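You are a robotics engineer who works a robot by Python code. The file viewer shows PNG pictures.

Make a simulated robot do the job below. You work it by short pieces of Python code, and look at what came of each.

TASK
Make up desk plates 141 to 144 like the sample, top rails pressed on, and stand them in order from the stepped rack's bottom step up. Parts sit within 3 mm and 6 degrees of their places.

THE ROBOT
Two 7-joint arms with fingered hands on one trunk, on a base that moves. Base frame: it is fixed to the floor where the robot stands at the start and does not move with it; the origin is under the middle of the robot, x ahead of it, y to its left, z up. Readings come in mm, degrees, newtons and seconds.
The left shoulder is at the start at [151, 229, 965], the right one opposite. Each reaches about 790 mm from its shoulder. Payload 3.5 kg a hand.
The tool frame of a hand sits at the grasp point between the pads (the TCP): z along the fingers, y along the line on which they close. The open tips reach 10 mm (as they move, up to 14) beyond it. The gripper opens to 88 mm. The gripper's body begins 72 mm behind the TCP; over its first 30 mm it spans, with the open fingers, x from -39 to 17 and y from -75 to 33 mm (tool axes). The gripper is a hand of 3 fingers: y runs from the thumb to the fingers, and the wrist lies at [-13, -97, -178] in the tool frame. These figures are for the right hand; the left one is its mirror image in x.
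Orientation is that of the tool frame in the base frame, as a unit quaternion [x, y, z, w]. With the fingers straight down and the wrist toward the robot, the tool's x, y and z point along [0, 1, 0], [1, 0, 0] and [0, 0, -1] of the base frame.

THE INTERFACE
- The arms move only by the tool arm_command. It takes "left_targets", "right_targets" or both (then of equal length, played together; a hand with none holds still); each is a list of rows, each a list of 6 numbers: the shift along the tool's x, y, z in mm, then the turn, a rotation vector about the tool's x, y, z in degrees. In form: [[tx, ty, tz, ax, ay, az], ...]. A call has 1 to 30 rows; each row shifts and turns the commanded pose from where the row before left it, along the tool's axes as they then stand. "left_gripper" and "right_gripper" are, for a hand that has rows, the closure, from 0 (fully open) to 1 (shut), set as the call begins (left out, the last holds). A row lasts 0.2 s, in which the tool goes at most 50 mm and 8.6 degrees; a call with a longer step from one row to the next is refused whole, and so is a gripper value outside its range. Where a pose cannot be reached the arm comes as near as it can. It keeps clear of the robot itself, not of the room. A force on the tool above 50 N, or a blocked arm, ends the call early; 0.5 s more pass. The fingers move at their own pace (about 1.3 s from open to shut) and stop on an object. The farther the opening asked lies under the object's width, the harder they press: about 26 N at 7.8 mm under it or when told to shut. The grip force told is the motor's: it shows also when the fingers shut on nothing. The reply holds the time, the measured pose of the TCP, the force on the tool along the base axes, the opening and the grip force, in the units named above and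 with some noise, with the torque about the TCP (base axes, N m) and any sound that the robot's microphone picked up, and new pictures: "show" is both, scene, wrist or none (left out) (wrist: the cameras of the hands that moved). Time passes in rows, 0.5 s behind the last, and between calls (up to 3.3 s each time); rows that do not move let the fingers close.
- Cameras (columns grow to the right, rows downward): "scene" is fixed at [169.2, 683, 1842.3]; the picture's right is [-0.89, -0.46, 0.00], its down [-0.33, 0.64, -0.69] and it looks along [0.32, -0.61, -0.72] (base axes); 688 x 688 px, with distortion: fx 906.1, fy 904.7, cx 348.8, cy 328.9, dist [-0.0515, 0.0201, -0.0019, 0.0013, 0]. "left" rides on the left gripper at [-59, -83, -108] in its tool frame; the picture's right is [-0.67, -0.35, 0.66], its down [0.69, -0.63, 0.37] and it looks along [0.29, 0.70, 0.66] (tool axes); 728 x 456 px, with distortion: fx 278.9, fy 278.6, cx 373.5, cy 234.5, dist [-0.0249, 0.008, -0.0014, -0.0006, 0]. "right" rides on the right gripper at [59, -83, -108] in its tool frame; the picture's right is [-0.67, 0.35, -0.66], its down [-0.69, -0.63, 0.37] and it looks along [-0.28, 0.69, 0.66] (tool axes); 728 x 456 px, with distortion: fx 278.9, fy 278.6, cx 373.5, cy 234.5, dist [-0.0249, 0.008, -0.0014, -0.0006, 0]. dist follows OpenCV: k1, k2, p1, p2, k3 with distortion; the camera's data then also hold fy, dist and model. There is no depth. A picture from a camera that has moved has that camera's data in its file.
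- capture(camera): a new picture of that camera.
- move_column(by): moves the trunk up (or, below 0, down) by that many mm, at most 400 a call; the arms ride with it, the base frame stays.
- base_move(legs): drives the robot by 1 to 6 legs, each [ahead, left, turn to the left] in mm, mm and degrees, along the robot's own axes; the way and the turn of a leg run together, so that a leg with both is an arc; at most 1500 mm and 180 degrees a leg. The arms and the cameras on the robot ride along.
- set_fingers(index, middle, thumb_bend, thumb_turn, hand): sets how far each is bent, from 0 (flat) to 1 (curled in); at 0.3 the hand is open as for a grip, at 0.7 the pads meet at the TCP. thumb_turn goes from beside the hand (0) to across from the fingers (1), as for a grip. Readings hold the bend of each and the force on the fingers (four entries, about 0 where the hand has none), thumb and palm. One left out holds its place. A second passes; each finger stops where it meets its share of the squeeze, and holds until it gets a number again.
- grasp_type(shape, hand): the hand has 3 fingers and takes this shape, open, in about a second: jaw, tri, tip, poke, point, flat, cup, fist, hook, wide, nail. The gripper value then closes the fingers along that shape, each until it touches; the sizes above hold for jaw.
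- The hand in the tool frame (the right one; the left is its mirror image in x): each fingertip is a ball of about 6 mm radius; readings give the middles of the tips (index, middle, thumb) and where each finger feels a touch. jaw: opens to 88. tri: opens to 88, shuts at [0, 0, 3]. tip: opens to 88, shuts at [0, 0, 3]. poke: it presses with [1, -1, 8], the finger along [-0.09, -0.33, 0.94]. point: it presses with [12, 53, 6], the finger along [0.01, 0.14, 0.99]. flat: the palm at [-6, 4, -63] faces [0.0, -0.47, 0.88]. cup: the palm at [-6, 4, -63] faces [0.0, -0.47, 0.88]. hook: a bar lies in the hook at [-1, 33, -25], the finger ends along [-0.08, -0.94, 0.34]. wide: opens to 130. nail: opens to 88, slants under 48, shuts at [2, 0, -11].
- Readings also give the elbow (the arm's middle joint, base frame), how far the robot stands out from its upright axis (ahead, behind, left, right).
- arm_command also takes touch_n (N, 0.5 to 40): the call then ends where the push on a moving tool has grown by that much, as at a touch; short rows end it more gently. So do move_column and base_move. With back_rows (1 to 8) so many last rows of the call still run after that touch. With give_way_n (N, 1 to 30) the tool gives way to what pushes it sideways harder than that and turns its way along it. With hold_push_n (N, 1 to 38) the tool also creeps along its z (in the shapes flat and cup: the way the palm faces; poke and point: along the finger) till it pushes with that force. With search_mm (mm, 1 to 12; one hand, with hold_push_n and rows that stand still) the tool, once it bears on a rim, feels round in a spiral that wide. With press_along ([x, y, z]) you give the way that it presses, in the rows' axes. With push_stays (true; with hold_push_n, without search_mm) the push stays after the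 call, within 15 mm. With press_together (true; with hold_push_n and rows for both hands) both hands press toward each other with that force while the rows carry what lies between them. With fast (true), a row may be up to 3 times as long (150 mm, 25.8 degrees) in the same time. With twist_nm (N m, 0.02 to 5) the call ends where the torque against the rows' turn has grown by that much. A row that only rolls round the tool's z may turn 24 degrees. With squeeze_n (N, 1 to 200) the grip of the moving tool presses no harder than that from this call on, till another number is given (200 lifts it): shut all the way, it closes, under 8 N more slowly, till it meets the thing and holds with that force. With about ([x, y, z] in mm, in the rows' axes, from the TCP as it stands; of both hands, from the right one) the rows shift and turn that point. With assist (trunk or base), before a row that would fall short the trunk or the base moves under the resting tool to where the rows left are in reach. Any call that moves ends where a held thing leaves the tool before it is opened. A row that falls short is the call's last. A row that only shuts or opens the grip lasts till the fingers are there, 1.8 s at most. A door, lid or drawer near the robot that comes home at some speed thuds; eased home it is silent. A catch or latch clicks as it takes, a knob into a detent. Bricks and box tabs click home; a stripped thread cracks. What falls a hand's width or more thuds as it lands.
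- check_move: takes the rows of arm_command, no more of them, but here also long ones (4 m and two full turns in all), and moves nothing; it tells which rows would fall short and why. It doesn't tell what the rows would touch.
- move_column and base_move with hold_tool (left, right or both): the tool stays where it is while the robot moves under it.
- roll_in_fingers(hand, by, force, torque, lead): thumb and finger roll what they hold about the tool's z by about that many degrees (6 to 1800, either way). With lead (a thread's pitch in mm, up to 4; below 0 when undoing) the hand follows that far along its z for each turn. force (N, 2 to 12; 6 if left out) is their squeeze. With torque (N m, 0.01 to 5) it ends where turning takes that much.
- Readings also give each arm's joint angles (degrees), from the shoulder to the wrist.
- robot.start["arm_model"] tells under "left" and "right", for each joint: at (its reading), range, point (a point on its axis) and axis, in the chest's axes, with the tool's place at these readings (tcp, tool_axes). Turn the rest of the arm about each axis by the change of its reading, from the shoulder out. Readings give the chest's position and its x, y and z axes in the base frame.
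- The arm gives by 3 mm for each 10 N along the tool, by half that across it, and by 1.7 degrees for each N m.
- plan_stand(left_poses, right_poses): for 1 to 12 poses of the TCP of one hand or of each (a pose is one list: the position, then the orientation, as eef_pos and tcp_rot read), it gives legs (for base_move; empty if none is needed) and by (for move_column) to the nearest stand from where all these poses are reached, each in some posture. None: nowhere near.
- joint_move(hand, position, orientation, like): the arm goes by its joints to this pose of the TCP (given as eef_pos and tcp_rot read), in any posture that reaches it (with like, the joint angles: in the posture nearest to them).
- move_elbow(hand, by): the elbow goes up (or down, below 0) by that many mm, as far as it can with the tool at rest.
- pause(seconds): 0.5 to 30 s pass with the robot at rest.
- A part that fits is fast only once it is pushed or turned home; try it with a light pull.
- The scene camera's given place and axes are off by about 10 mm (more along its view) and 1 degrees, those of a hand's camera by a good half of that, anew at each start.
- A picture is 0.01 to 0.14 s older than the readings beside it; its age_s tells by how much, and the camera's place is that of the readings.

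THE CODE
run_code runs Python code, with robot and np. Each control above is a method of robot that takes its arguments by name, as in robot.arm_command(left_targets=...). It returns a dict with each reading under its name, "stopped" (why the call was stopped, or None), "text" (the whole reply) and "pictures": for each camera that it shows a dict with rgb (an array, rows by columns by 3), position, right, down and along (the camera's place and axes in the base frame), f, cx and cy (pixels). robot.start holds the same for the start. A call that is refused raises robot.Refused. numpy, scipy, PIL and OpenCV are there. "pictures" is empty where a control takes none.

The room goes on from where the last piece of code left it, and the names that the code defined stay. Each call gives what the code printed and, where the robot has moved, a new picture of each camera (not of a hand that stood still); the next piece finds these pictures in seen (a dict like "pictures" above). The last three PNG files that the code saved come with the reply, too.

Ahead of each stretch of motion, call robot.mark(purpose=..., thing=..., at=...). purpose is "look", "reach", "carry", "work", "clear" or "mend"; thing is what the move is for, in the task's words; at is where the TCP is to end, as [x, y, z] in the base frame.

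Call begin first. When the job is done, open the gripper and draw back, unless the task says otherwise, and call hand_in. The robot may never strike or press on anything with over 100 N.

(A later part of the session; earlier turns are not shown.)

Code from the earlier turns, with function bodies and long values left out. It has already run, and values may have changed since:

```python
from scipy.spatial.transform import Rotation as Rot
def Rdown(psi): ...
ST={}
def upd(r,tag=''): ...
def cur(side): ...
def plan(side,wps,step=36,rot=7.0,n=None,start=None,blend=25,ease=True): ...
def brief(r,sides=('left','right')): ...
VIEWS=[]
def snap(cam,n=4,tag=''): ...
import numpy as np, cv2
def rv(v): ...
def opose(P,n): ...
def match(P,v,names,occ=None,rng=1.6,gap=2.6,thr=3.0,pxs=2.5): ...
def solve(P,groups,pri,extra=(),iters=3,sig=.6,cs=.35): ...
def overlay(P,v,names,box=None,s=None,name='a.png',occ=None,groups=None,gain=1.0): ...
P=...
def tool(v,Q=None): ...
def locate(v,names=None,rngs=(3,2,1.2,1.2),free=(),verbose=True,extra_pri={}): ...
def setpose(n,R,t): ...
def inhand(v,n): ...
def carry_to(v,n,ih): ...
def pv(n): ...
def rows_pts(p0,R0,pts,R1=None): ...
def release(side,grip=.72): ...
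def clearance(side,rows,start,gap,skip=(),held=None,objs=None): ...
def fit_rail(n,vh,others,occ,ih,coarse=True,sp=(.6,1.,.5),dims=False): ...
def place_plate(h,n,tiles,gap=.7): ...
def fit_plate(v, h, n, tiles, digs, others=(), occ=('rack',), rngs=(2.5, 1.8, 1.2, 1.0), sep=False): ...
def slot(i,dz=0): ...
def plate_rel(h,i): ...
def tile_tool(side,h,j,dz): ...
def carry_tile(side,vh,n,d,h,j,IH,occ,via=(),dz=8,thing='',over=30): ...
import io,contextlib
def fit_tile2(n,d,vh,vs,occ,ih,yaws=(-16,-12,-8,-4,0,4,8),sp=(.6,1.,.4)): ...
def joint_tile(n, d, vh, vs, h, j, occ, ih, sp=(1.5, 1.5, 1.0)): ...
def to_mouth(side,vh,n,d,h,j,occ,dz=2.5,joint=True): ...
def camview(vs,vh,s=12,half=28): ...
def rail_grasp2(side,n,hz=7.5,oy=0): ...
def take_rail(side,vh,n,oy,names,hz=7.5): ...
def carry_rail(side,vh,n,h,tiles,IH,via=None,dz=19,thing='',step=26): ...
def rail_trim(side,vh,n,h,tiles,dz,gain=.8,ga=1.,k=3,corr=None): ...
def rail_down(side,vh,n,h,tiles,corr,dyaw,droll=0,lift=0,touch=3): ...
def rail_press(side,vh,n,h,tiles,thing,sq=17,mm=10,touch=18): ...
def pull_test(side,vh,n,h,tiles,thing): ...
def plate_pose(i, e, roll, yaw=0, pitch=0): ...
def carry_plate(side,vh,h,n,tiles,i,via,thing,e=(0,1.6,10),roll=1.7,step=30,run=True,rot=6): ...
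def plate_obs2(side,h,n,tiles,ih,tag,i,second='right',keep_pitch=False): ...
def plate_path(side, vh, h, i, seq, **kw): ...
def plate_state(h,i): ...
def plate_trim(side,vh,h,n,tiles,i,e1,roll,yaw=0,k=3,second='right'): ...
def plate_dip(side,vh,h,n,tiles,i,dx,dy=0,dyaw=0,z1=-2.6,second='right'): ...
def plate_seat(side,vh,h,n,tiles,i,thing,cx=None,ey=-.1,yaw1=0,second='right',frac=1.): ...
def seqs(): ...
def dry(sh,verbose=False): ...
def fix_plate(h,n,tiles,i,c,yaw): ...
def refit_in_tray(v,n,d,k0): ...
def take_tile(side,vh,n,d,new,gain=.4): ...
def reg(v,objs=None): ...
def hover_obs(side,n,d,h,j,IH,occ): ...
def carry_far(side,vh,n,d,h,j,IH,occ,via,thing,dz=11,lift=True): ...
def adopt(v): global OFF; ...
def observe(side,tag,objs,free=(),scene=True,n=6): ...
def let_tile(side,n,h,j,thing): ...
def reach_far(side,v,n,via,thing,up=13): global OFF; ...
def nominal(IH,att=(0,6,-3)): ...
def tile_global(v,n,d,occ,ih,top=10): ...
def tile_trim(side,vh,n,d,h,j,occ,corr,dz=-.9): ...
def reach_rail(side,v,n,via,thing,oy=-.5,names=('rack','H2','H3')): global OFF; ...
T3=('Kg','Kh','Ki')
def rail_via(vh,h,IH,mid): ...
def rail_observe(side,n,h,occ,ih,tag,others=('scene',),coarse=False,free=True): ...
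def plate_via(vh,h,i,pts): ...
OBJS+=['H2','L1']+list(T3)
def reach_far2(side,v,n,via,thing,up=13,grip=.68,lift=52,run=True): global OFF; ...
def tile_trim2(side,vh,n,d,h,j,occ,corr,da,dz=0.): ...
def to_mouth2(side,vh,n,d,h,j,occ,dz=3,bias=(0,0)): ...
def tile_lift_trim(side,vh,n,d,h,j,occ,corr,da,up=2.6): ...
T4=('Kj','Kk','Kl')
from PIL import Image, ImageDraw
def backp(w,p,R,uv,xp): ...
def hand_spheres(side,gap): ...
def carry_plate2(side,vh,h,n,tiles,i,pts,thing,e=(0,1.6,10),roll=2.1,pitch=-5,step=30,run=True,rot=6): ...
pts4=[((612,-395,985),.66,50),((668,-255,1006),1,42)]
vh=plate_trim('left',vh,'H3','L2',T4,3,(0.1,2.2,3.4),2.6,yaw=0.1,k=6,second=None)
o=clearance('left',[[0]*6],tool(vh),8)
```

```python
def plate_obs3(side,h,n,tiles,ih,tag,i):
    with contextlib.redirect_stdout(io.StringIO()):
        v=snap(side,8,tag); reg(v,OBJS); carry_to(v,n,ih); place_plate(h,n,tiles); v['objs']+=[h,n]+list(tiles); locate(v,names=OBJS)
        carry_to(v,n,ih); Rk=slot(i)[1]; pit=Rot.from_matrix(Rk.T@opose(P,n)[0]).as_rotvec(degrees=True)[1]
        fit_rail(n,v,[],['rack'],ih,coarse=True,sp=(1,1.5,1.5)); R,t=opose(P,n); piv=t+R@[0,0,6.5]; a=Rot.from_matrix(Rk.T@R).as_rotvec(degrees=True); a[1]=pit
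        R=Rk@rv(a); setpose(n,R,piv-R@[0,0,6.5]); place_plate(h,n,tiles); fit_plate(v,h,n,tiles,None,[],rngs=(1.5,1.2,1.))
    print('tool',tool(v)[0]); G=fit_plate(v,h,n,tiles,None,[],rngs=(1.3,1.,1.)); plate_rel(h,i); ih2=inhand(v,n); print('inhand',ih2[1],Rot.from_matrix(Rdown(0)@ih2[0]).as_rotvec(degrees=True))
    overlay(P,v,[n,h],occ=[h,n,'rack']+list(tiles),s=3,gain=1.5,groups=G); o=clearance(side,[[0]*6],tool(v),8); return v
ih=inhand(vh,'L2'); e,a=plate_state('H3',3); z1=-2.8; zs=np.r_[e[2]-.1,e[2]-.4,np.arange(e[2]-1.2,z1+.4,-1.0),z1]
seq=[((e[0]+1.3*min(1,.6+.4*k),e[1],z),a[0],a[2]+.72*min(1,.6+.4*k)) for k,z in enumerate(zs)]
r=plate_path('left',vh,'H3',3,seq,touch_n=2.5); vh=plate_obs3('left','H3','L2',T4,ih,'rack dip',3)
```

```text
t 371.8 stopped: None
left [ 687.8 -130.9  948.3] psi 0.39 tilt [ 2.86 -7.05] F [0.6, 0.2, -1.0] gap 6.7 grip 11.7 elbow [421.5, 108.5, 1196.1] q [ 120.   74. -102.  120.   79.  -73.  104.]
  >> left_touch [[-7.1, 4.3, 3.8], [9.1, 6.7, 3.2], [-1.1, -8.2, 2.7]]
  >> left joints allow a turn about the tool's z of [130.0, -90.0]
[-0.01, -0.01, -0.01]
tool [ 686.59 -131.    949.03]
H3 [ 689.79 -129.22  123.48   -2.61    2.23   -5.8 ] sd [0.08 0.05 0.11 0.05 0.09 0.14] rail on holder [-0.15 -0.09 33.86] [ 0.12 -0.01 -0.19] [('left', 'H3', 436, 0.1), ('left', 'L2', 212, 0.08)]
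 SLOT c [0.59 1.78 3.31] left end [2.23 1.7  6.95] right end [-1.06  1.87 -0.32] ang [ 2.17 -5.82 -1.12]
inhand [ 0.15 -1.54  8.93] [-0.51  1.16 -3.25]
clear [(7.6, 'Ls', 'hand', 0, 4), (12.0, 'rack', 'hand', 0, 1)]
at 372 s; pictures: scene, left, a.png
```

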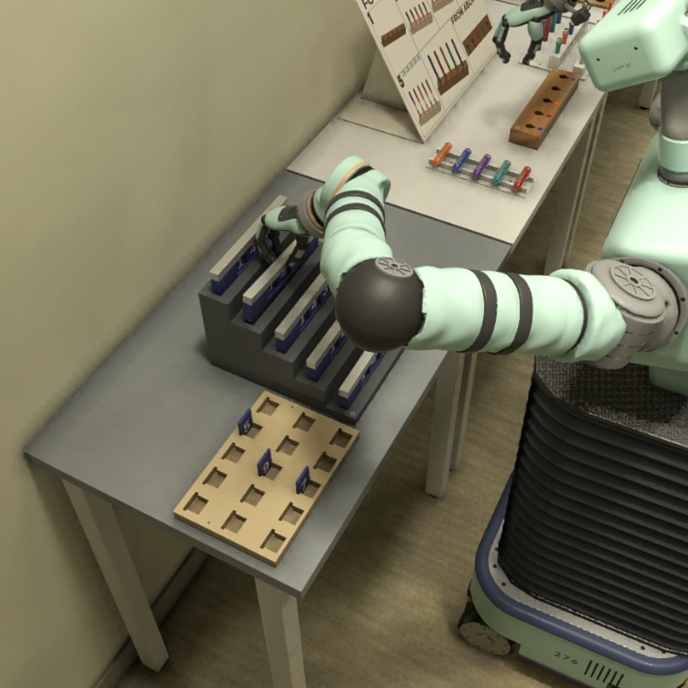

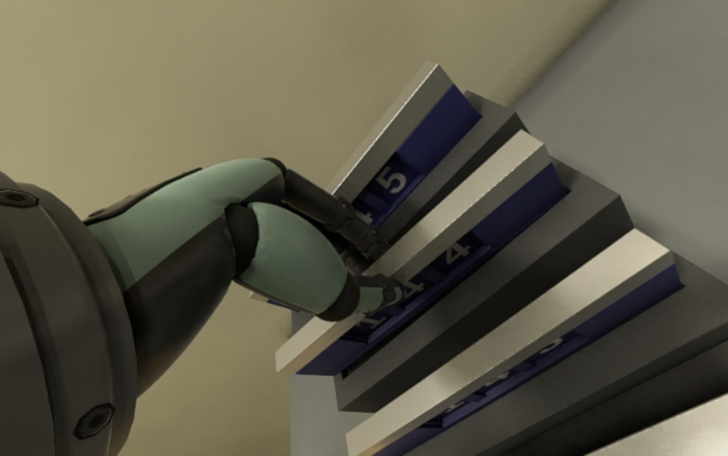

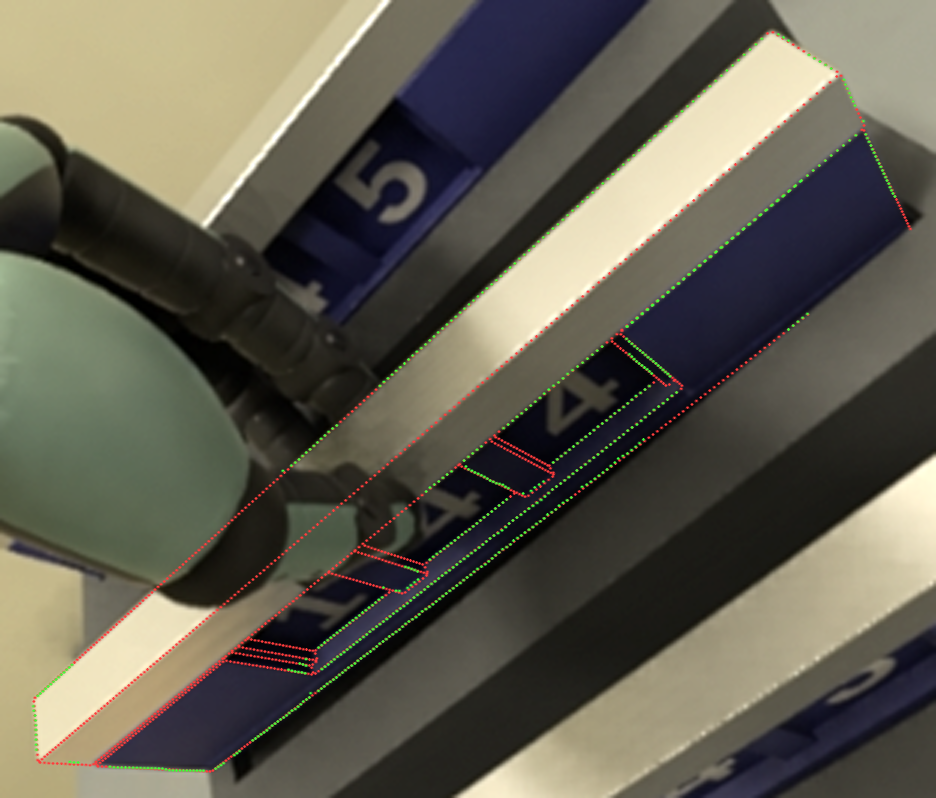

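```python
ih=inhand(vh,'L2'); e,a=plate_state('H3',3)
seq=[((e[0]+.7,e[1],e[2]+.2),a[0],a[2]+.6),((e[0]+1.3,e[1],e[2]+.2),a[0],a[2]+1.08),((e[0]+1.3,e[1],e[2]-.4),a[0],a[2]+1.08),((e[0]+1.3,e[1],e[2]-1.1),a[0],a[2]+1.08),((e[0]+1.3,e[1],e[2]-1.8),a[0],a[2]+1.08)]
r=plate_path('left',vh,'H3',3,seq,touch_n=2.5); vh=plate_obs3('left','H3','L2',T4,ih,'rack dip',3)
```

```text
t 373.1 stopped: None
left [ 686.2 -130.6  946.8] psi 1.05 tilt [ 2.9  -7.03] F [-0.1, 0.4, -1.2] gap 6.7 grip 12.4 elbow [423.5, 108.3, 1193.7] q [ 120.   74. -102.  120.   79.  -74.  105.]
  >> left_touch [[-7.5, 5.2, 4.9], [8.1, 6.1, 3.0], [-0.5, -9.3, 2.8]]
  >> left joints allow a turn about the tool's z of [130.0, -90.0]
[0.02, 0.05, 0.03]
tool [ 686.1  -130.83  946.1 ]
H3 [ 689.01 -129.1   120.57   -2.07    2.24   -5.35] sd [0.09 0.05 0.11 0.05 0.09 0.16] rail on holder [-0.15 -0.11 33.82] [ 0.12 -0.01 -0.18] [('left', 'H3', 359, 0.12), ('left', 'L2', 210, 0.08)]
 SLOT c [-0.2   1.88  0.41] left end [0.56 1.81 4.06] right end [-0.97  1.95 -3.24] ang [ 2.21 -5.36 -0.57]
inhand [ 0.03 -1.54  8.91] [-0.59  1.57 -3.56]
clear [(8.0, 'Ls', 'hand', 0, 4), (10.2, 'rack', 'hand', 0, 1)]
at 373 s; pictures: scene, left, a.png
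```

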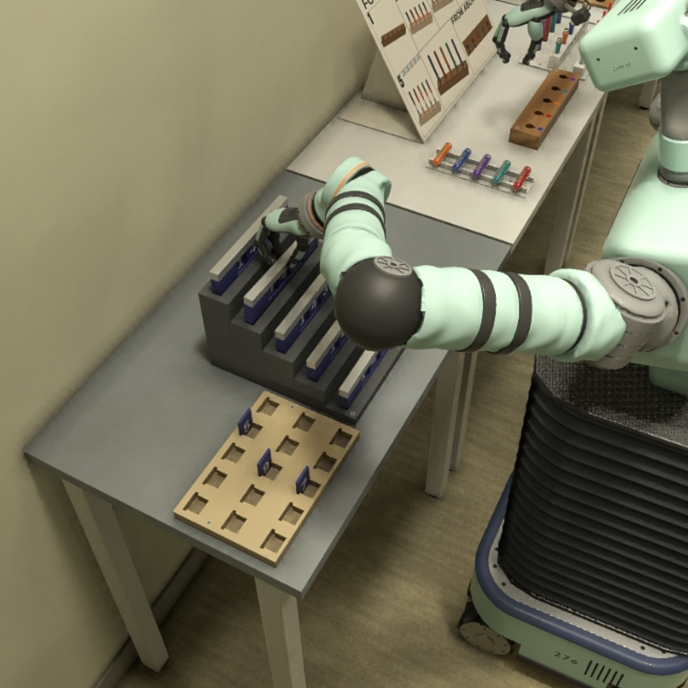

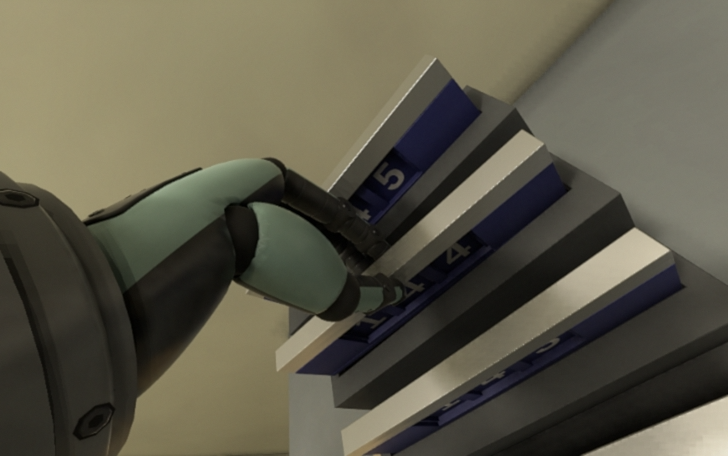

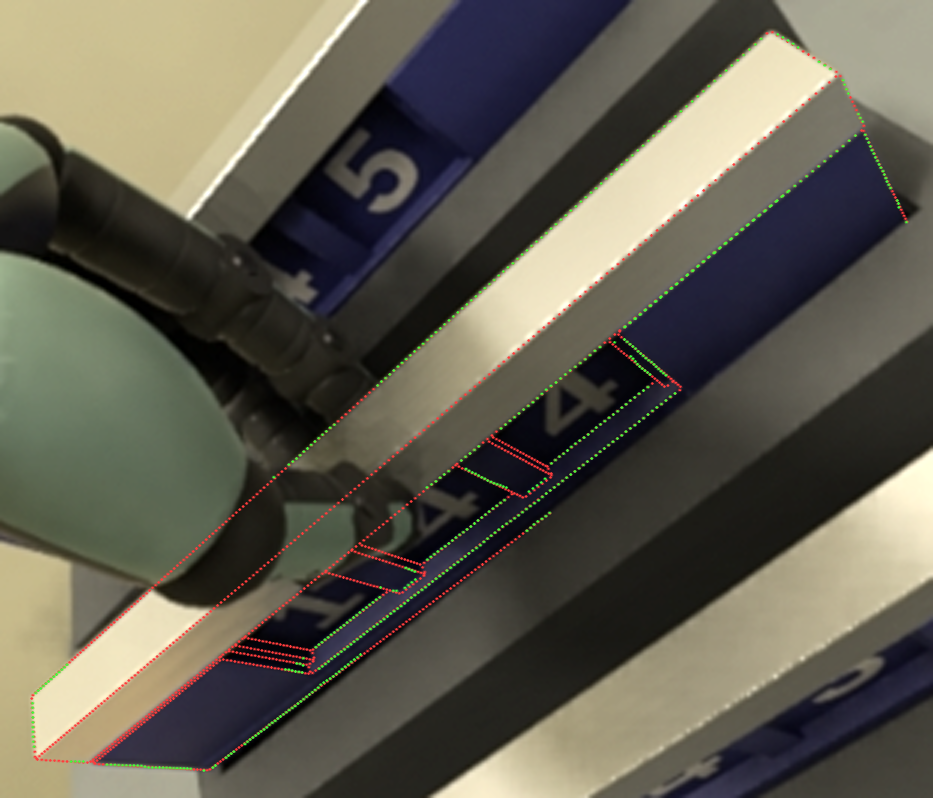

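```python
ih=inhand(vh,'L2'); e,a=plate_state('H3',3); cen=e[0]-93.6*np.radians(a[2]); cx=-.1; ey=-.7; yaw1=-.15; print(e,a,cen)
robot.mark(purpose='carry',thing='plate 144 into the fourth step of the rack',at=[float(x) for x in tool(vh)[0]+[0,-2.5,-5.8]])
seq=[]
for f in(.45,1):
    yw=a[2]+(yaw1-a[2])*f; seq.append(((cen+(cx-cen)*f+93.6*np.radians(yw),e[1]+(ey-e[1])*f,e[2]),a[0],yw))
ex=seq[-1][0][0]
for f in np.linspace(0,1,5)[1:]: seq.append(((ex,ey,e[2]+(-5.0-e[2])*f),a[0]*(1-f),yaw1))
for z in(-5.8,-6.6,-7.4,-8.2,-9.0): seq.append(((ex,ey,z),0,yaw1))
r=plate_path('left',vh,'H3',3,seq,touch_n=3); vh=plate_obs3('left','H3','L2',T4,ih,'rack seated',3)
```

```text
[-0.97  1.95 -3.24] [ 2.21 -5.36 -0.57] -0.03187434426756186
t 375.7 stopped: stopped in row 10 (left hand): the force on the tool changed by as much as was asked; the commanded pose now lies on the row's line, as far along as the tool got
left [ 686.1 -131.2  940.4] psi 2.00 tilt [ 0.77 -6.96] F [0.7, 0.2, -0.4] gap 6.9 grip 11.5 elbow [420.5, 111.2, 1192.7] q [ 119.   74. -102.  120.   77.  -71.  106.]
  >> left_touch [[-6.7, 5.2, 4.2], [9.0, 5.8, 3.0], [-0.8, -9.4, 2.7]]
  >> left joints allow a turn about the tool's z of [140.0, -90.0]
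  >> stopped in row 10 (left hand) the force on the tool changed by as much as was asked; the commanded pose now lies on the row's line, as far along as the tool got
[0.04, -0.01, -0.01]
tool [ 685.32 -131.34  940.65]
H3 [ 688.37 -131.42  114.42   -1.73   -0.13   -4.85] sd [0.17 0.06 0.17 0.07 0.12 0.36] rail on holder [-0.14 -0.19 34.2 ] [ 0.13 -0.06 -0.1 ] [('left', 'H3', 185, 0.2), ('left', 'L2', 174, 0.09)]
 SLOT c [-0.77 -0.46 -5.74] left end [-0.38 -0.46 -5.95] right end [-1.17 -0.46 -5.53] ang [-0.14 -4.85 -0.24]
inhand [-0.15 -1.11  9.21] [-0.7   2.03 -3.64]
clear [(6.5, 'rack', 'hand', 0, 2), (8.7, 'Ls', 'hand', 0, 4), (13.9, 'Hs', 'hand', 0, 12)]
at 376 s; pictures: scene, left, a.png
```

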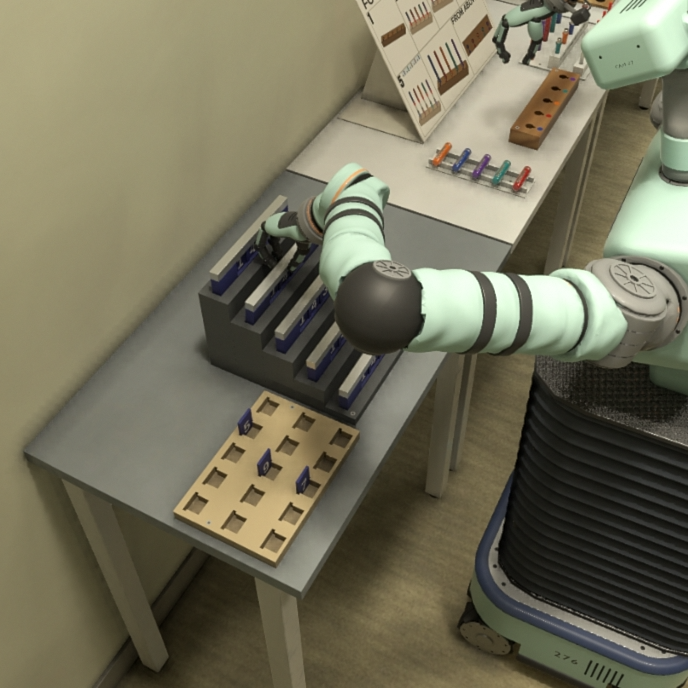

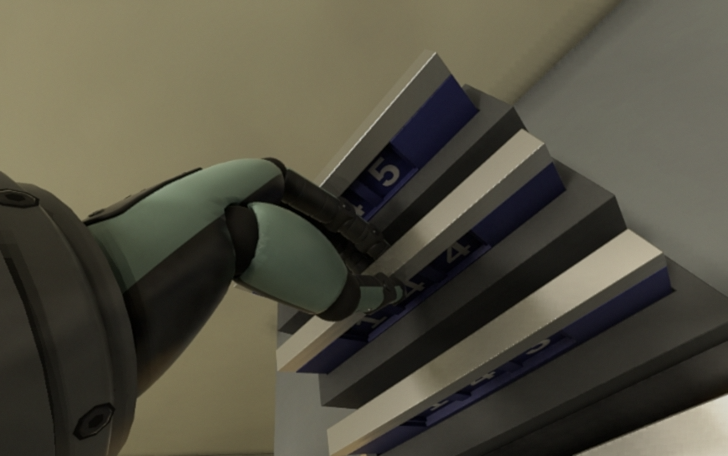

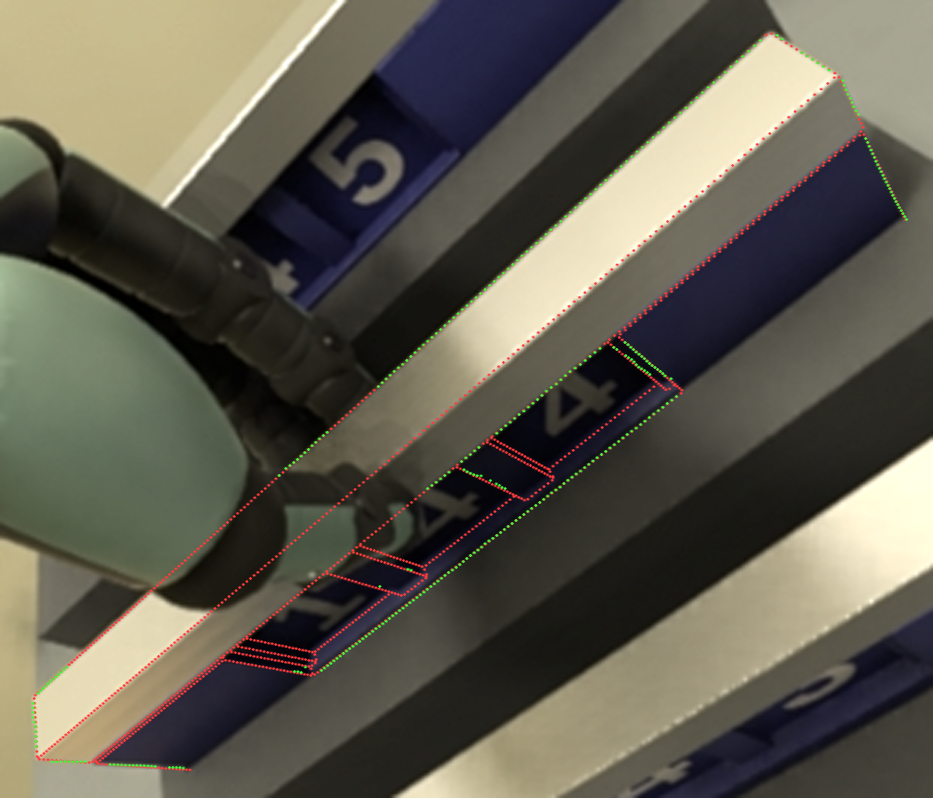

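```python
p0,R0=cur('left'); robot.mark(purpose='clear',thing='plate 144',at=[float(x) for x in p0+[-10,0,60]])
r=release('left',.755); print(r['left_fingertips'],r['left_finger forces'])
fix_plate('H3','L2',T4,3,(-0.5,-0.45),-0.2)
v=snap('left',8,'released 144'); reg(v,OBJS); locate(v,names=OBJS); v['objs']+=['H3','L2']+list(T4)
G=fit_plate(v,'H3','L2',T4,None,[],rngs=(3,2,1.5,1.,1.)); c,a=plate_rel('H3',3)
overlay(P,v,['L2','H3','Ls','Hs'],occ=['H3','L2','rack','Ls','Hs']+list(T4),s=3,gain=1.7,groups=G)
o=clearance('left',[[0]*6],tool(v),r['left_finger_gap'],objs=OBJS+['L2','H3'])
```

```text
t 377.0 stopped: None
left [ 685.9 -131.4  940.5] psi 2.00 tilt [ 0.77 -6.96] F [0.0, 0.2, -0.8] gap 19.9 grip 0.1 elbow [420.0, 107.8, 1195.7] q [ 119.   74. -102.  120.   77.  -71.  106.]
  >> left_mean force [0.03, 0.32, 0.02]
  >> right_mean force [0.26, 0.18, -0.2]
  >> left joints allow a turn about the tool's z of [140.0, -90.0]
[[-5.1, 16.4, 2.8], [8.6, 17.1, 3.4], [-0.8, -17.8, 3.5]] [0.0, 0.1, 0.1, 0.0, 0.1, 0.0]
251 left released 144 1039 med 0.19 [-0.75  0.19 -0.2  -0.18  0.05 -0.13]
 tool [ 685.14 -131.55  940.65] psi 1.84 [ 0.54 -6.9 ]
H3 [ 689.03 -131.52  114.69   -1.83   -0.3    -0.29] sd [0.1  0.05 0.14 0.06 0.1  0.17] rail on holder [-0.06 -0.1  33.65] [ 0.07 -0.03 -0.22] [('left', 'H3', 239, 0.08), ('left', 'L2', 234, 0.08)]
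 SLOT c [-0.12 -0.54 -5.47] left end [ 0.44 -0.54 -5.96] right end [-0.68 -0.54 -4.98] ang [-0.3  -0.29 -0.34]
clear [(-1.0, 'L2', 'hand', 0, 8), (3.4, 'rack', 'hand', 0, 1), (4.4, 'H3', 'hand', 0, 8), (6.2, 'Ls', 'hand', 0, 4), (11.9, 'Hs', 'hand', 0, 12)]
at 377 s; pictures: scene, left, a.png
```

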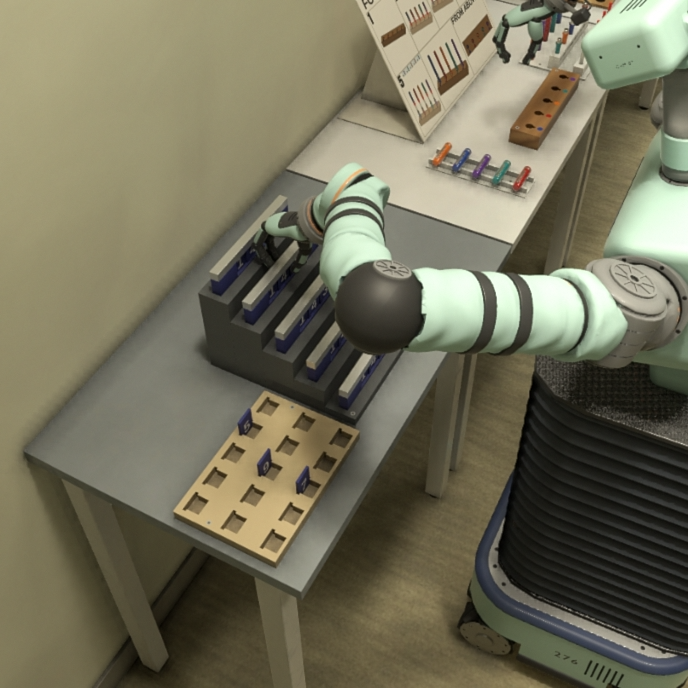

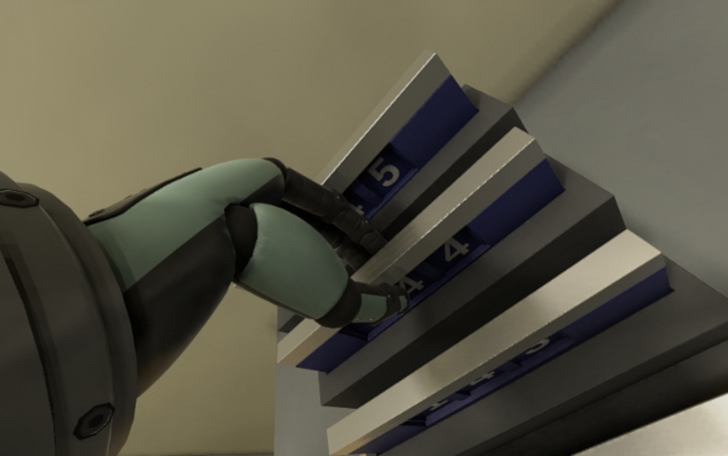

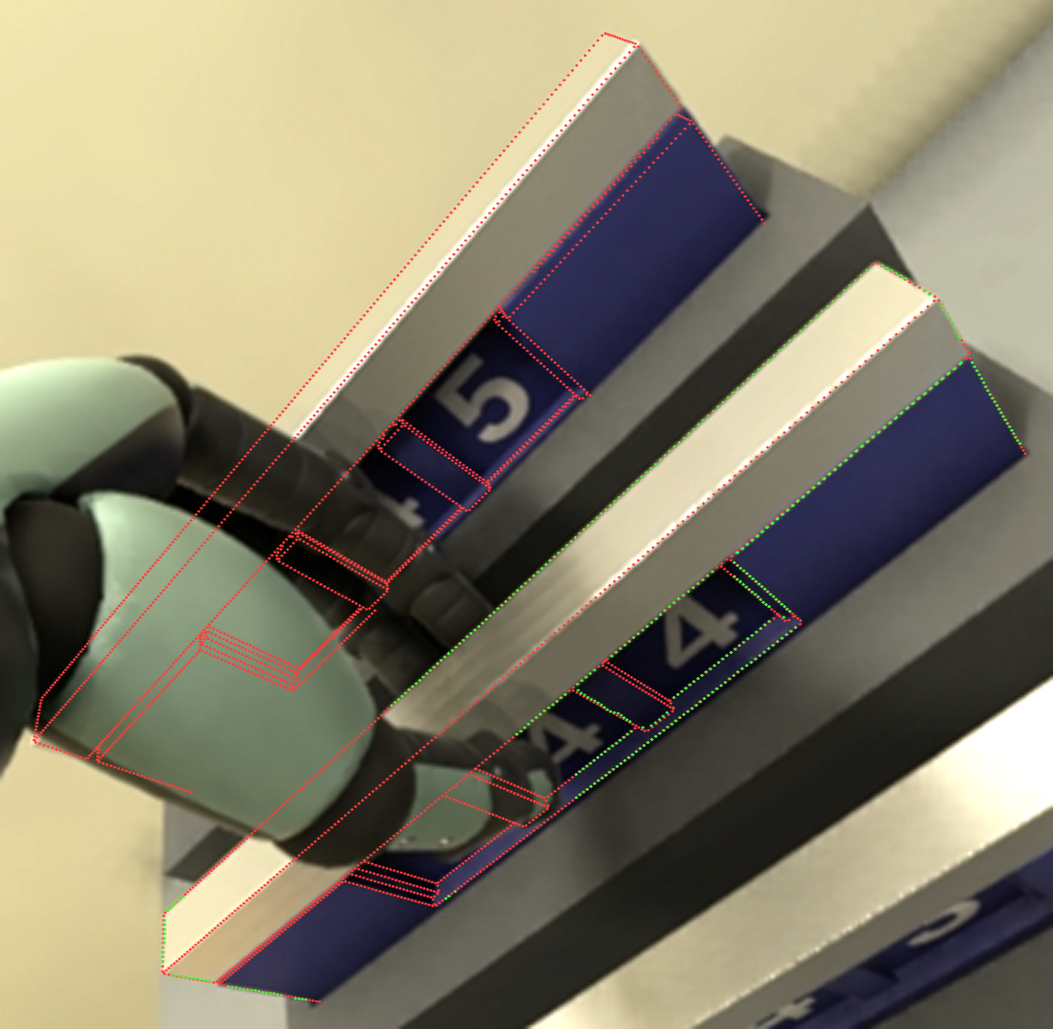

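```python
fix_plate('H3','L2',T4,3,(-0.15,-0.5),-0.25); OBJS+=['H3','L2']+list(T4)
p0,R0=tool(v)
pts=[p0+d for d in ([.8,0,2.5],[1.3,0,8],[1.3,0,17],[-1,0,32],[-8,2,52],[-20,8,72])]
rows1=rows_pts(p0,R0,pts); o=clearance('left',rows1,(p0,R0),20); print(o[:4])
pe=np.array([560,70,1040.]); Re=rv([0,0,-22])@R0
rows2=plan('left',[(pe,Re)],start=(pts[-1],R0),step=36); o2=clearance('left',rows2,(pts[-1],R0),88); print(o2[:3])
c=robot.check_move(left_targets=rows1+rows2)['text']; print(c)
assert 'every row is in reach' in c and o2[0][0]>12
robot.mark(purpose='clear',thing='plate 144',at=[float(x) for x in pe])
r=upd(robot.arm_command(left_targets=rows1)); brief(r,['left'])
assert r['stopped'] is None
r=upd(robot.arm_command(left_targets=rows2,left_gripper=0)); brief(r,['left'])
```

```text
clear [(-0.8, 'L2', 'hand', 0, 8), (3.8, 'rack', 'hand', 0, 1), (4.2, 'Kk', 'hand', 0, 8), (4.9, 'Ls', 'hand', 1, 4), (5.7, 'H3', 'hand', 0, 8), (7.9, 'Kj', 'hand', 0, 8), (12.1, 'Hs', 'hand', 0, 12), (12.8, 'Kl', 'hand', 0, 0)]
[(-0.8, 'L2', 'hand', 0, 8), (3.8, 'rack', 'hand', 0, 1), (4.2, 'Kk', 'hand', 0, 8), (4.9, 'Ls', 'hand', 1, 4)]
clear []
[(36.9, 'Ls', 'hand', 0, 0), (52.5, 'Hs', 'hand', 0, 0), (68.1, 'L2', 'hand', 0, 8)]
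every row is in reach
left fingertips at the last pose, as now bent (base frame): [[575.0, 59.0, 1039.0], [580.0, 72.0, 1039.0], [544.0, 75.0, 1034.0]]
t 378.7 stopped: None
left [ 663.8 -124.4 1011.8] psi 2.00 tilt [ 0.69 -7.04] F [0.5, 0.7, 0.2] gap 19.7 grip 0.0 elbow [389.4, 121.4, 1219.2] q [127.  80. -99. 122.  91. -77. 100.]
  >> left joints allow a turn about the tool's z of [120.0, -90.0]
t 380.6 stopped: None
left [ 560.4   70.5 1038.5] psi -20.17 tilt [-2.43 -6.74] F [0.9, 0.2, 0.1] gap 81.2 grip 0.0 elbow [182.3, 202.0, 1143.3] q [ 129.  126. -100.  122.  124.  -67.   20.]
  >> left joints allow a turn about the tool's z of [50.0, -90.0]
at 381 s; pictures: scene, left
```

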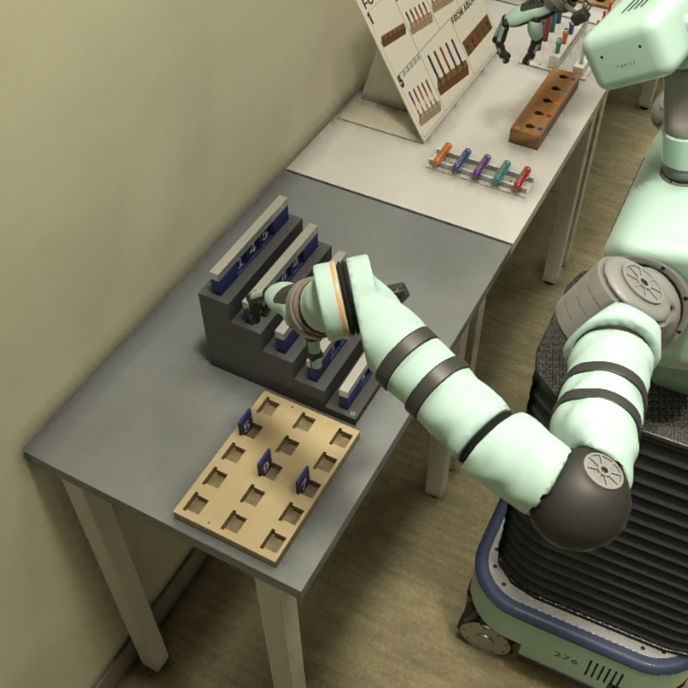

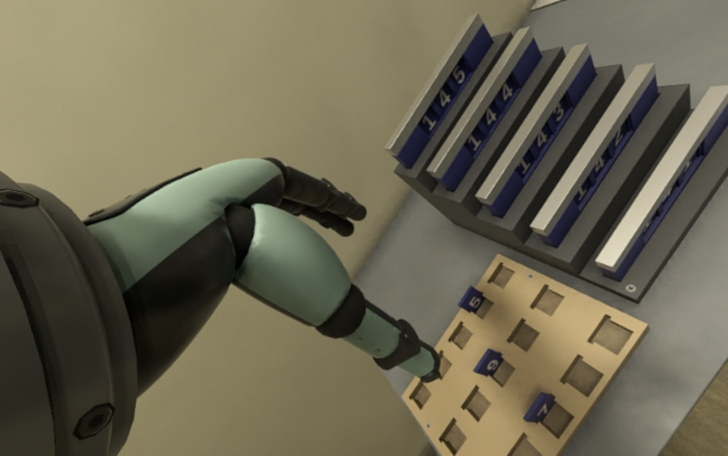

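```python
v=snap('left',10,'final'); reg(v,OBJS); v['mask'][:]=False; v['mask'][140:400,:380]=True; v['mask'][290:400,:445]=True
locate(v,names=['rack','tray','K02','K12','K21'],rngs=(5,3,2,1.2,1.2))
plates=[('H1','L3',('Ka','Kb','Kc')),('H0','L0',('Kd','Ke','Kf')),('H2','L1',T3),('H3','L2',T4)]
overlay(P,v,[n for n in OBJS if n[0] in 'HLr'],occ=OBJS,box=(375,0,728,310),s=4,gain=1.7,name='b.png')
for i,(h,n,t) in enumerate(plates):
    keep={k:x for k,x in P.items() if k.split('.')[0] in (h,n)+tuple(t)}
    pri={n+'.'+k:(P[n+'.'+k],5) for k in['x','y','z','yaw','rx']}
    for rg in(2,1.5,1.2):
        G=match(P,v,[n],occ=OBJS,rng=rg,gap=rg+.5); solve(P,G,pri,cs=.4)
    pk,Rk=slot(i); R,tt=opose(P,n); print(141+i,'rail over its seated place',Rk.T@(tt-pk)-[0,0,27.6],Rot.from_matrix(Rk.T@R).as_rotvec(degrees=True),sum(len(g['m']) for g in G))
    P.update(keep)
pk,Rk=slot(4); R,tt=opose(P,'Ls'); print('sample',Rk.T@(tt-pk)-[0,0,27.6])
im=Image.fromarray(np.clip(v['rgb'][0:310,375:728]*1.9,0,255).astype(np.uint8)).resize((353*4,310*4),Image.BICUBIC).rotate(-52,Image.BICUBIC,expand=True); im.save('a.png')
print(ST['left_finger_gap'],ST['right_finger_gap'],ST['right_eef_pos'])
```

```text
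252 left final 1148 med 0.10 [ 0.28 -0.61 -1.05  0.05  0.13 -0.03]
 tool [ 560.4    70.16 1038.58] psi -20.16 [-2.29 -6.51]
141 rail over its seated place [ 0.16  0.44 -0.34] [-0.24  0.09  0.37] 121
142 rail over its seated place [-1.61  2.56  4.2 ] [1.24 0.01 0.56] 133
143 rail over its seated place [-2.95  2.06  4.27] [1.17 0.01 1.03] 122
144 rail over its seated place [-4.27  1.96  3.64] [0.89 0.01 0.79] 117
sample [ 1.08  0.2  -0.09]
81.2 20.9 [543.2, -703.5, 1002.8]
at 386 s; pictures: b.png, a.png
```

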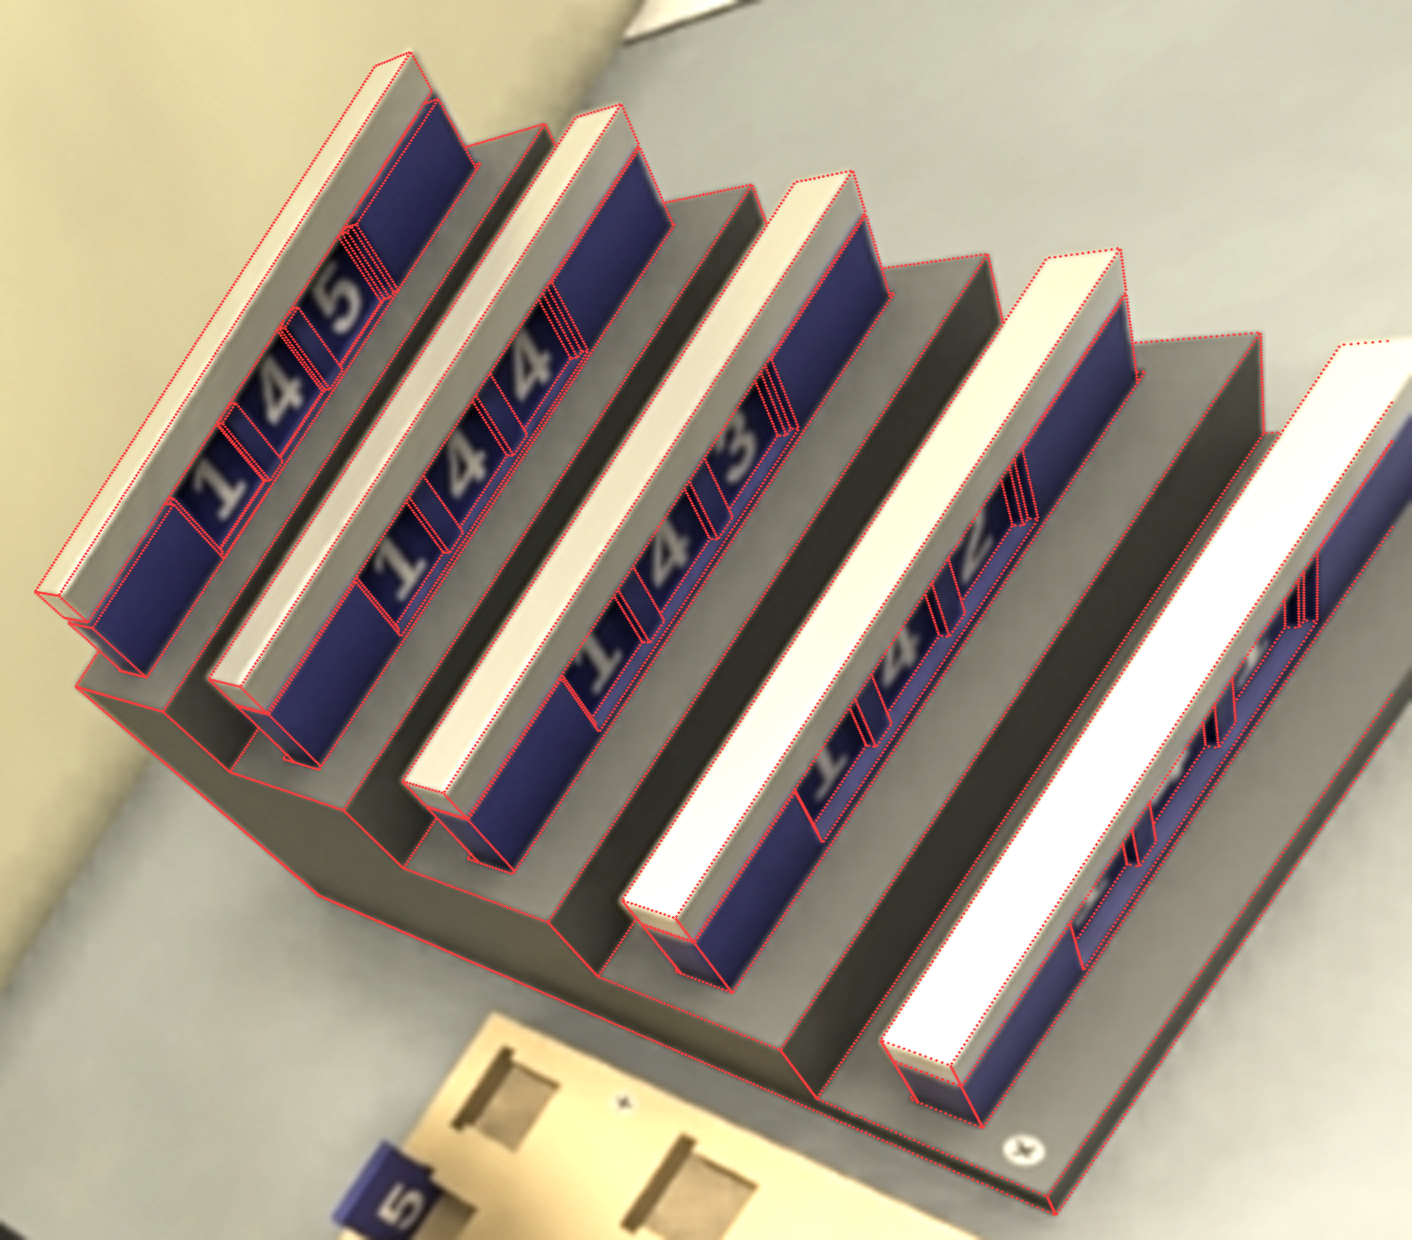

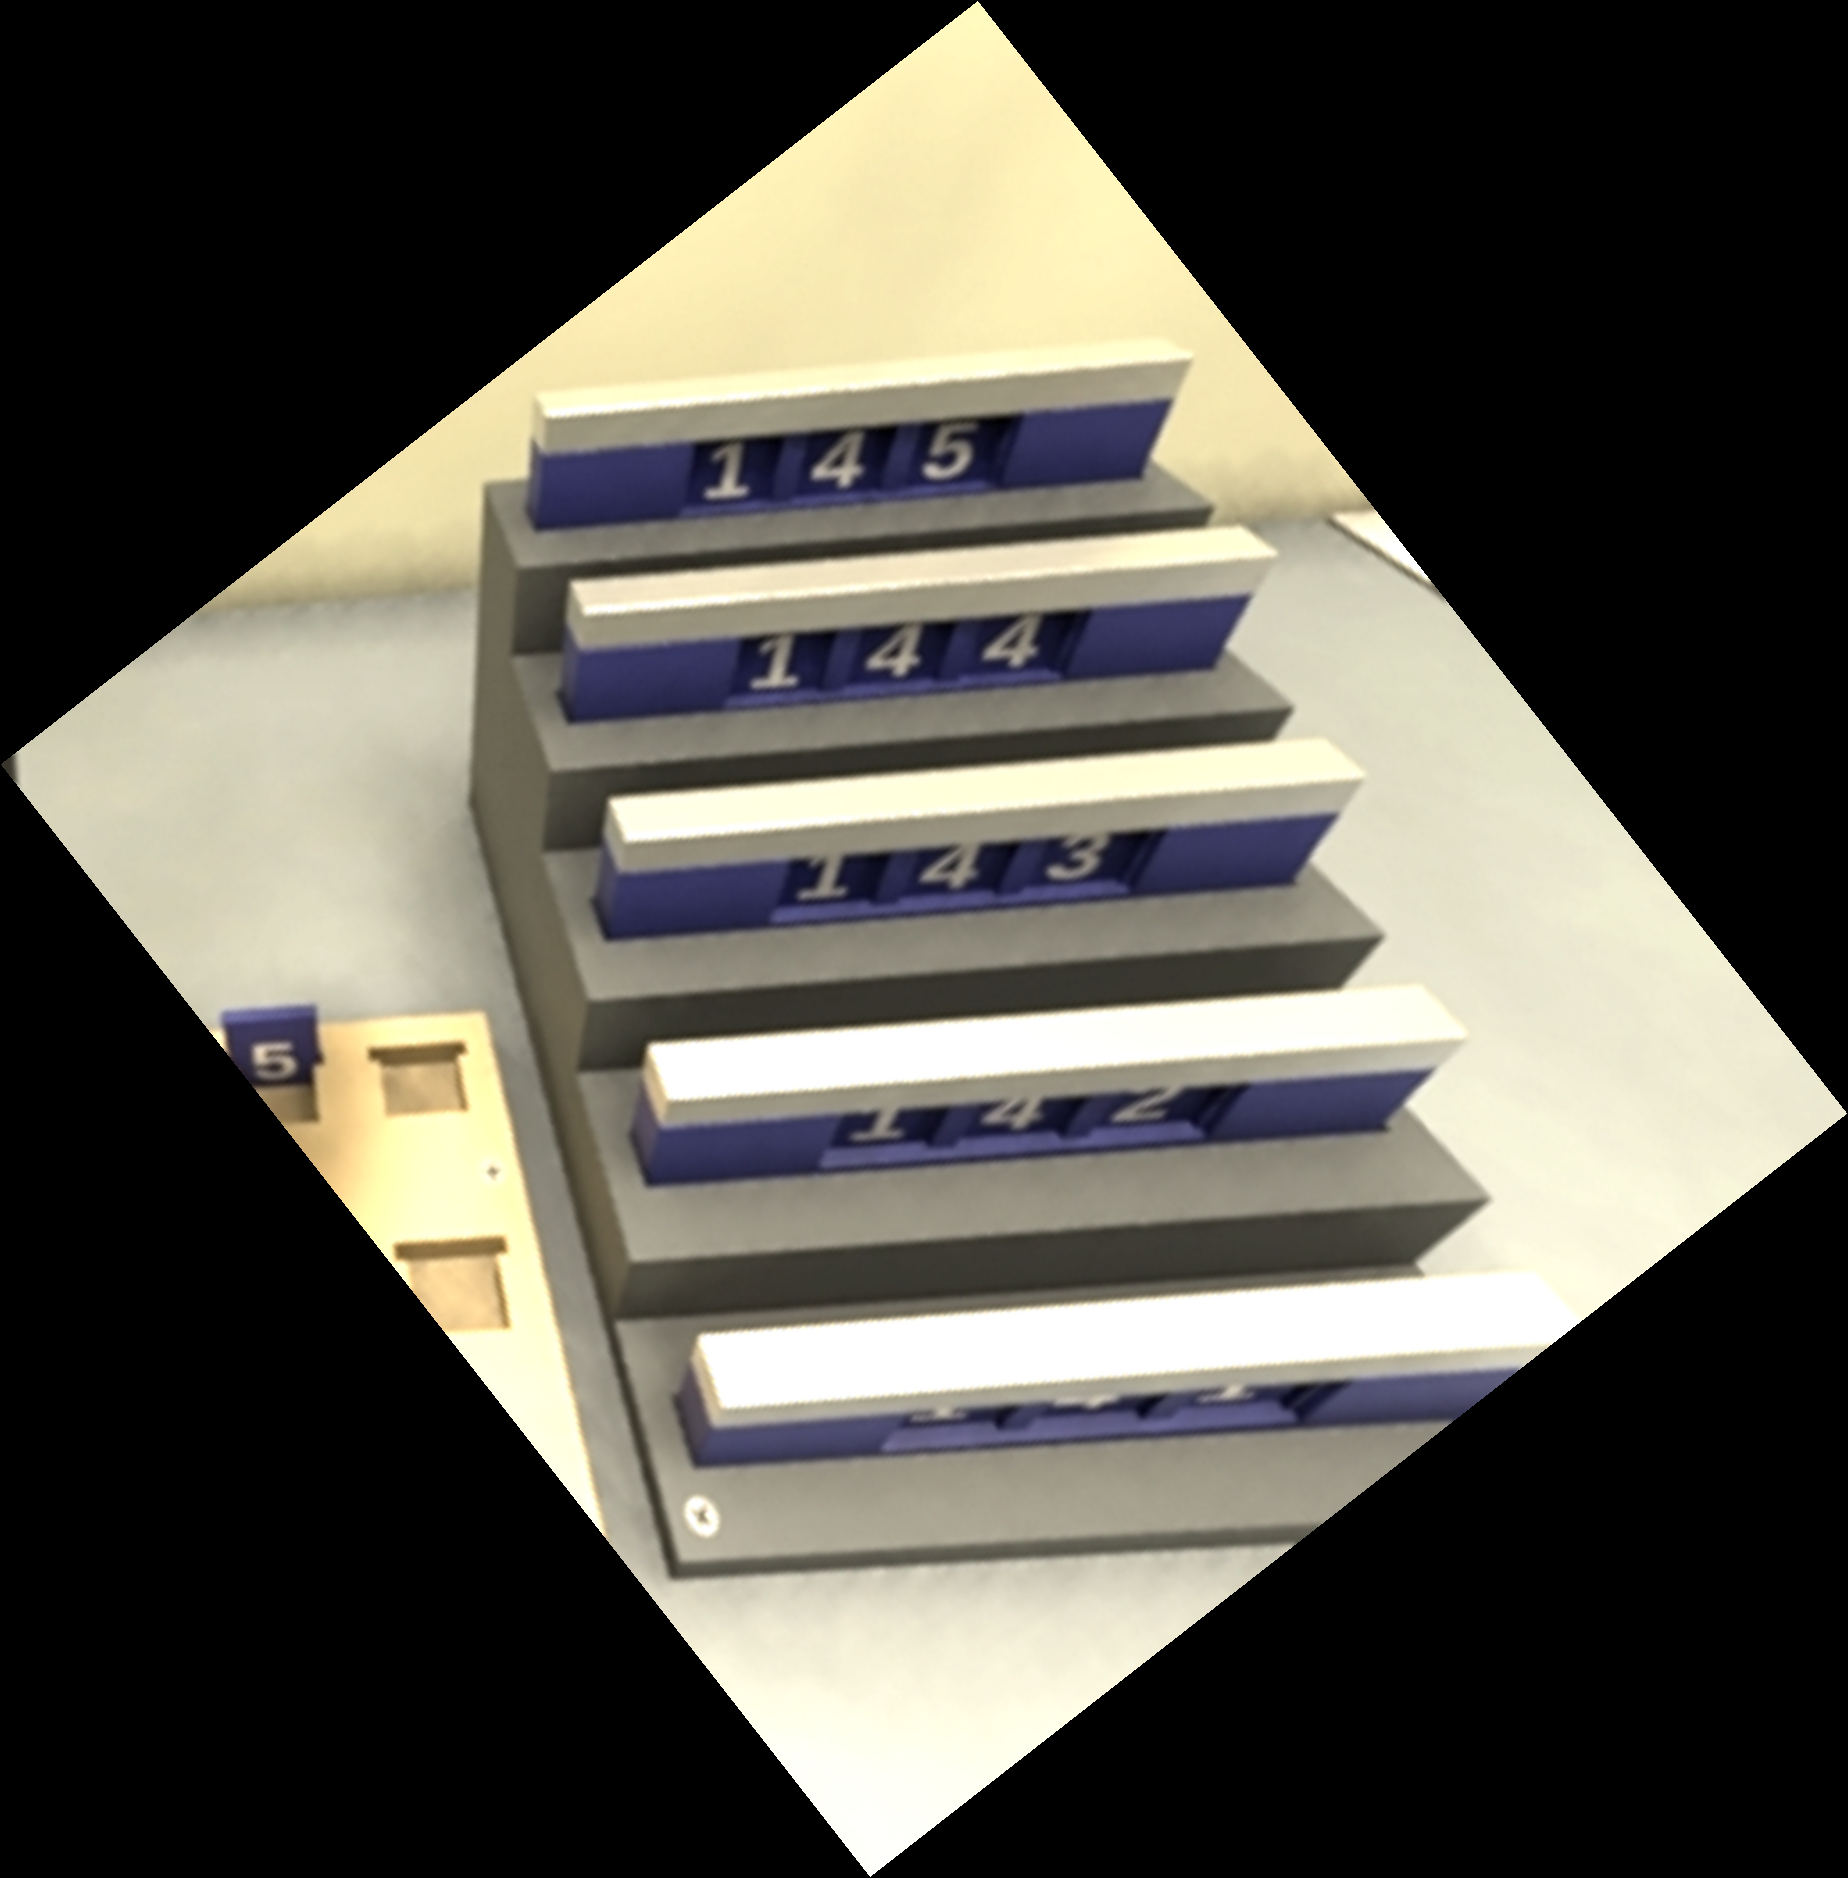

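```python
w=snap('scene',10,'final'); reg(w,[]); m=np.zeros((688,688),bool)
import cv2
poly=np.array([[243,290],[262,283],[285,276],[312,260],[372,250],[412,280],[412,305],[440,345],[560,440],[520,520],[400,420],[365,352],[338,345],[326,372],[304,372],[300,340],[278,322],[250,328]])
mm=np.zeros((688,688),np.uint8); cv2.fillPoly(mm,[poly],1); w['mask']=mm>0
w['objs']=list(OBJS)
wold=[x for x in VIEWS if x['cam']=='scene']
for i,(h,n,t) in enumerate(plates):
    keep={k:x for k,x in P.items() if k.split('.')[0] in (h,n)+tuple(t)}
    keys=['x','y','z','yaw','rx','ry']; k0=pv(n).copy(); off=opose(P,n)[0].T@(opose(P,h)[1]-opose(P,n)[1])
    def tie(Q):
        Rn,tn=opose(Q,n); Rh_,th=opose(Q,h); return np.r_[(Rn.T@(th-tn)-off)/.1,Rot.from_matrix(Rn.T@Rh_).as_rotvec(degrees=True)/.05]
    pri={o_+'.'+k:(P[o_+'.'+k],5) for o_ in(h,n) for k in keys}
    for rg in(2,1.5,1.2,1.2):
        G=match(P,v,[h,n],occ=OBJS,rng=rg,gap=rg+.5)+match(P,w,[h,n],occ=OBJS,rng=min(rg,1.5),gap=1.2,thr=4,pxs=1.0); solve(P,G,pri,[tie],cs=.4)
    print(141+i,[(g.get('n',''),len(g['m'])) for g in G],end=''); plate_rel(h,i)
    P.update(keep)
overlay(P,w,[n for n in OBJS if n[0] in 'HLr'],occ=OBJS,box=(190,185,430,430),s=5,gain=1.5)
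```

```text
141 [('H1', 60), ('L3', 123), ('H1', 39), ('L3', 99)] SLOT c [-0.1   0.94 -5.52] left end [-0.78  0.94 -5.56] right end [ 0.58  0.94 -5.48] ang [-0.02  0.17  0.41]
142 [('H0', 72), ('L0', 114), ('H0', 7)] SLOT c [ 0.27  1.37 -4.41] left end [ 0.08  1.37 -3.74] right end [ 0.47  1.38 -5.07] ang [ 0.41 -0.71  0.12]
143 [('H2', 53), ('L1', 116), ('H2', 20), ('L1', 34)] SLOT c [ 1.21 -0.49 -5.63] left end [ 1.33 -0.49 -5.87] right end [ 1.08 -0.49 -5.39] ang [-0.15 -1.37 -0.08]
144 [('H3', 30), ('L2', 117), ('H3', 44), ('L2', 174)] SLOT c [ 2.28 -1.26 -6.31] left end [ 3.13 -1.27 -6.65] right end [ 1.43 -1.26 -5.96] ang [-0.22 -2.43 -0.51]
at 391 s; pictures: a.png
```

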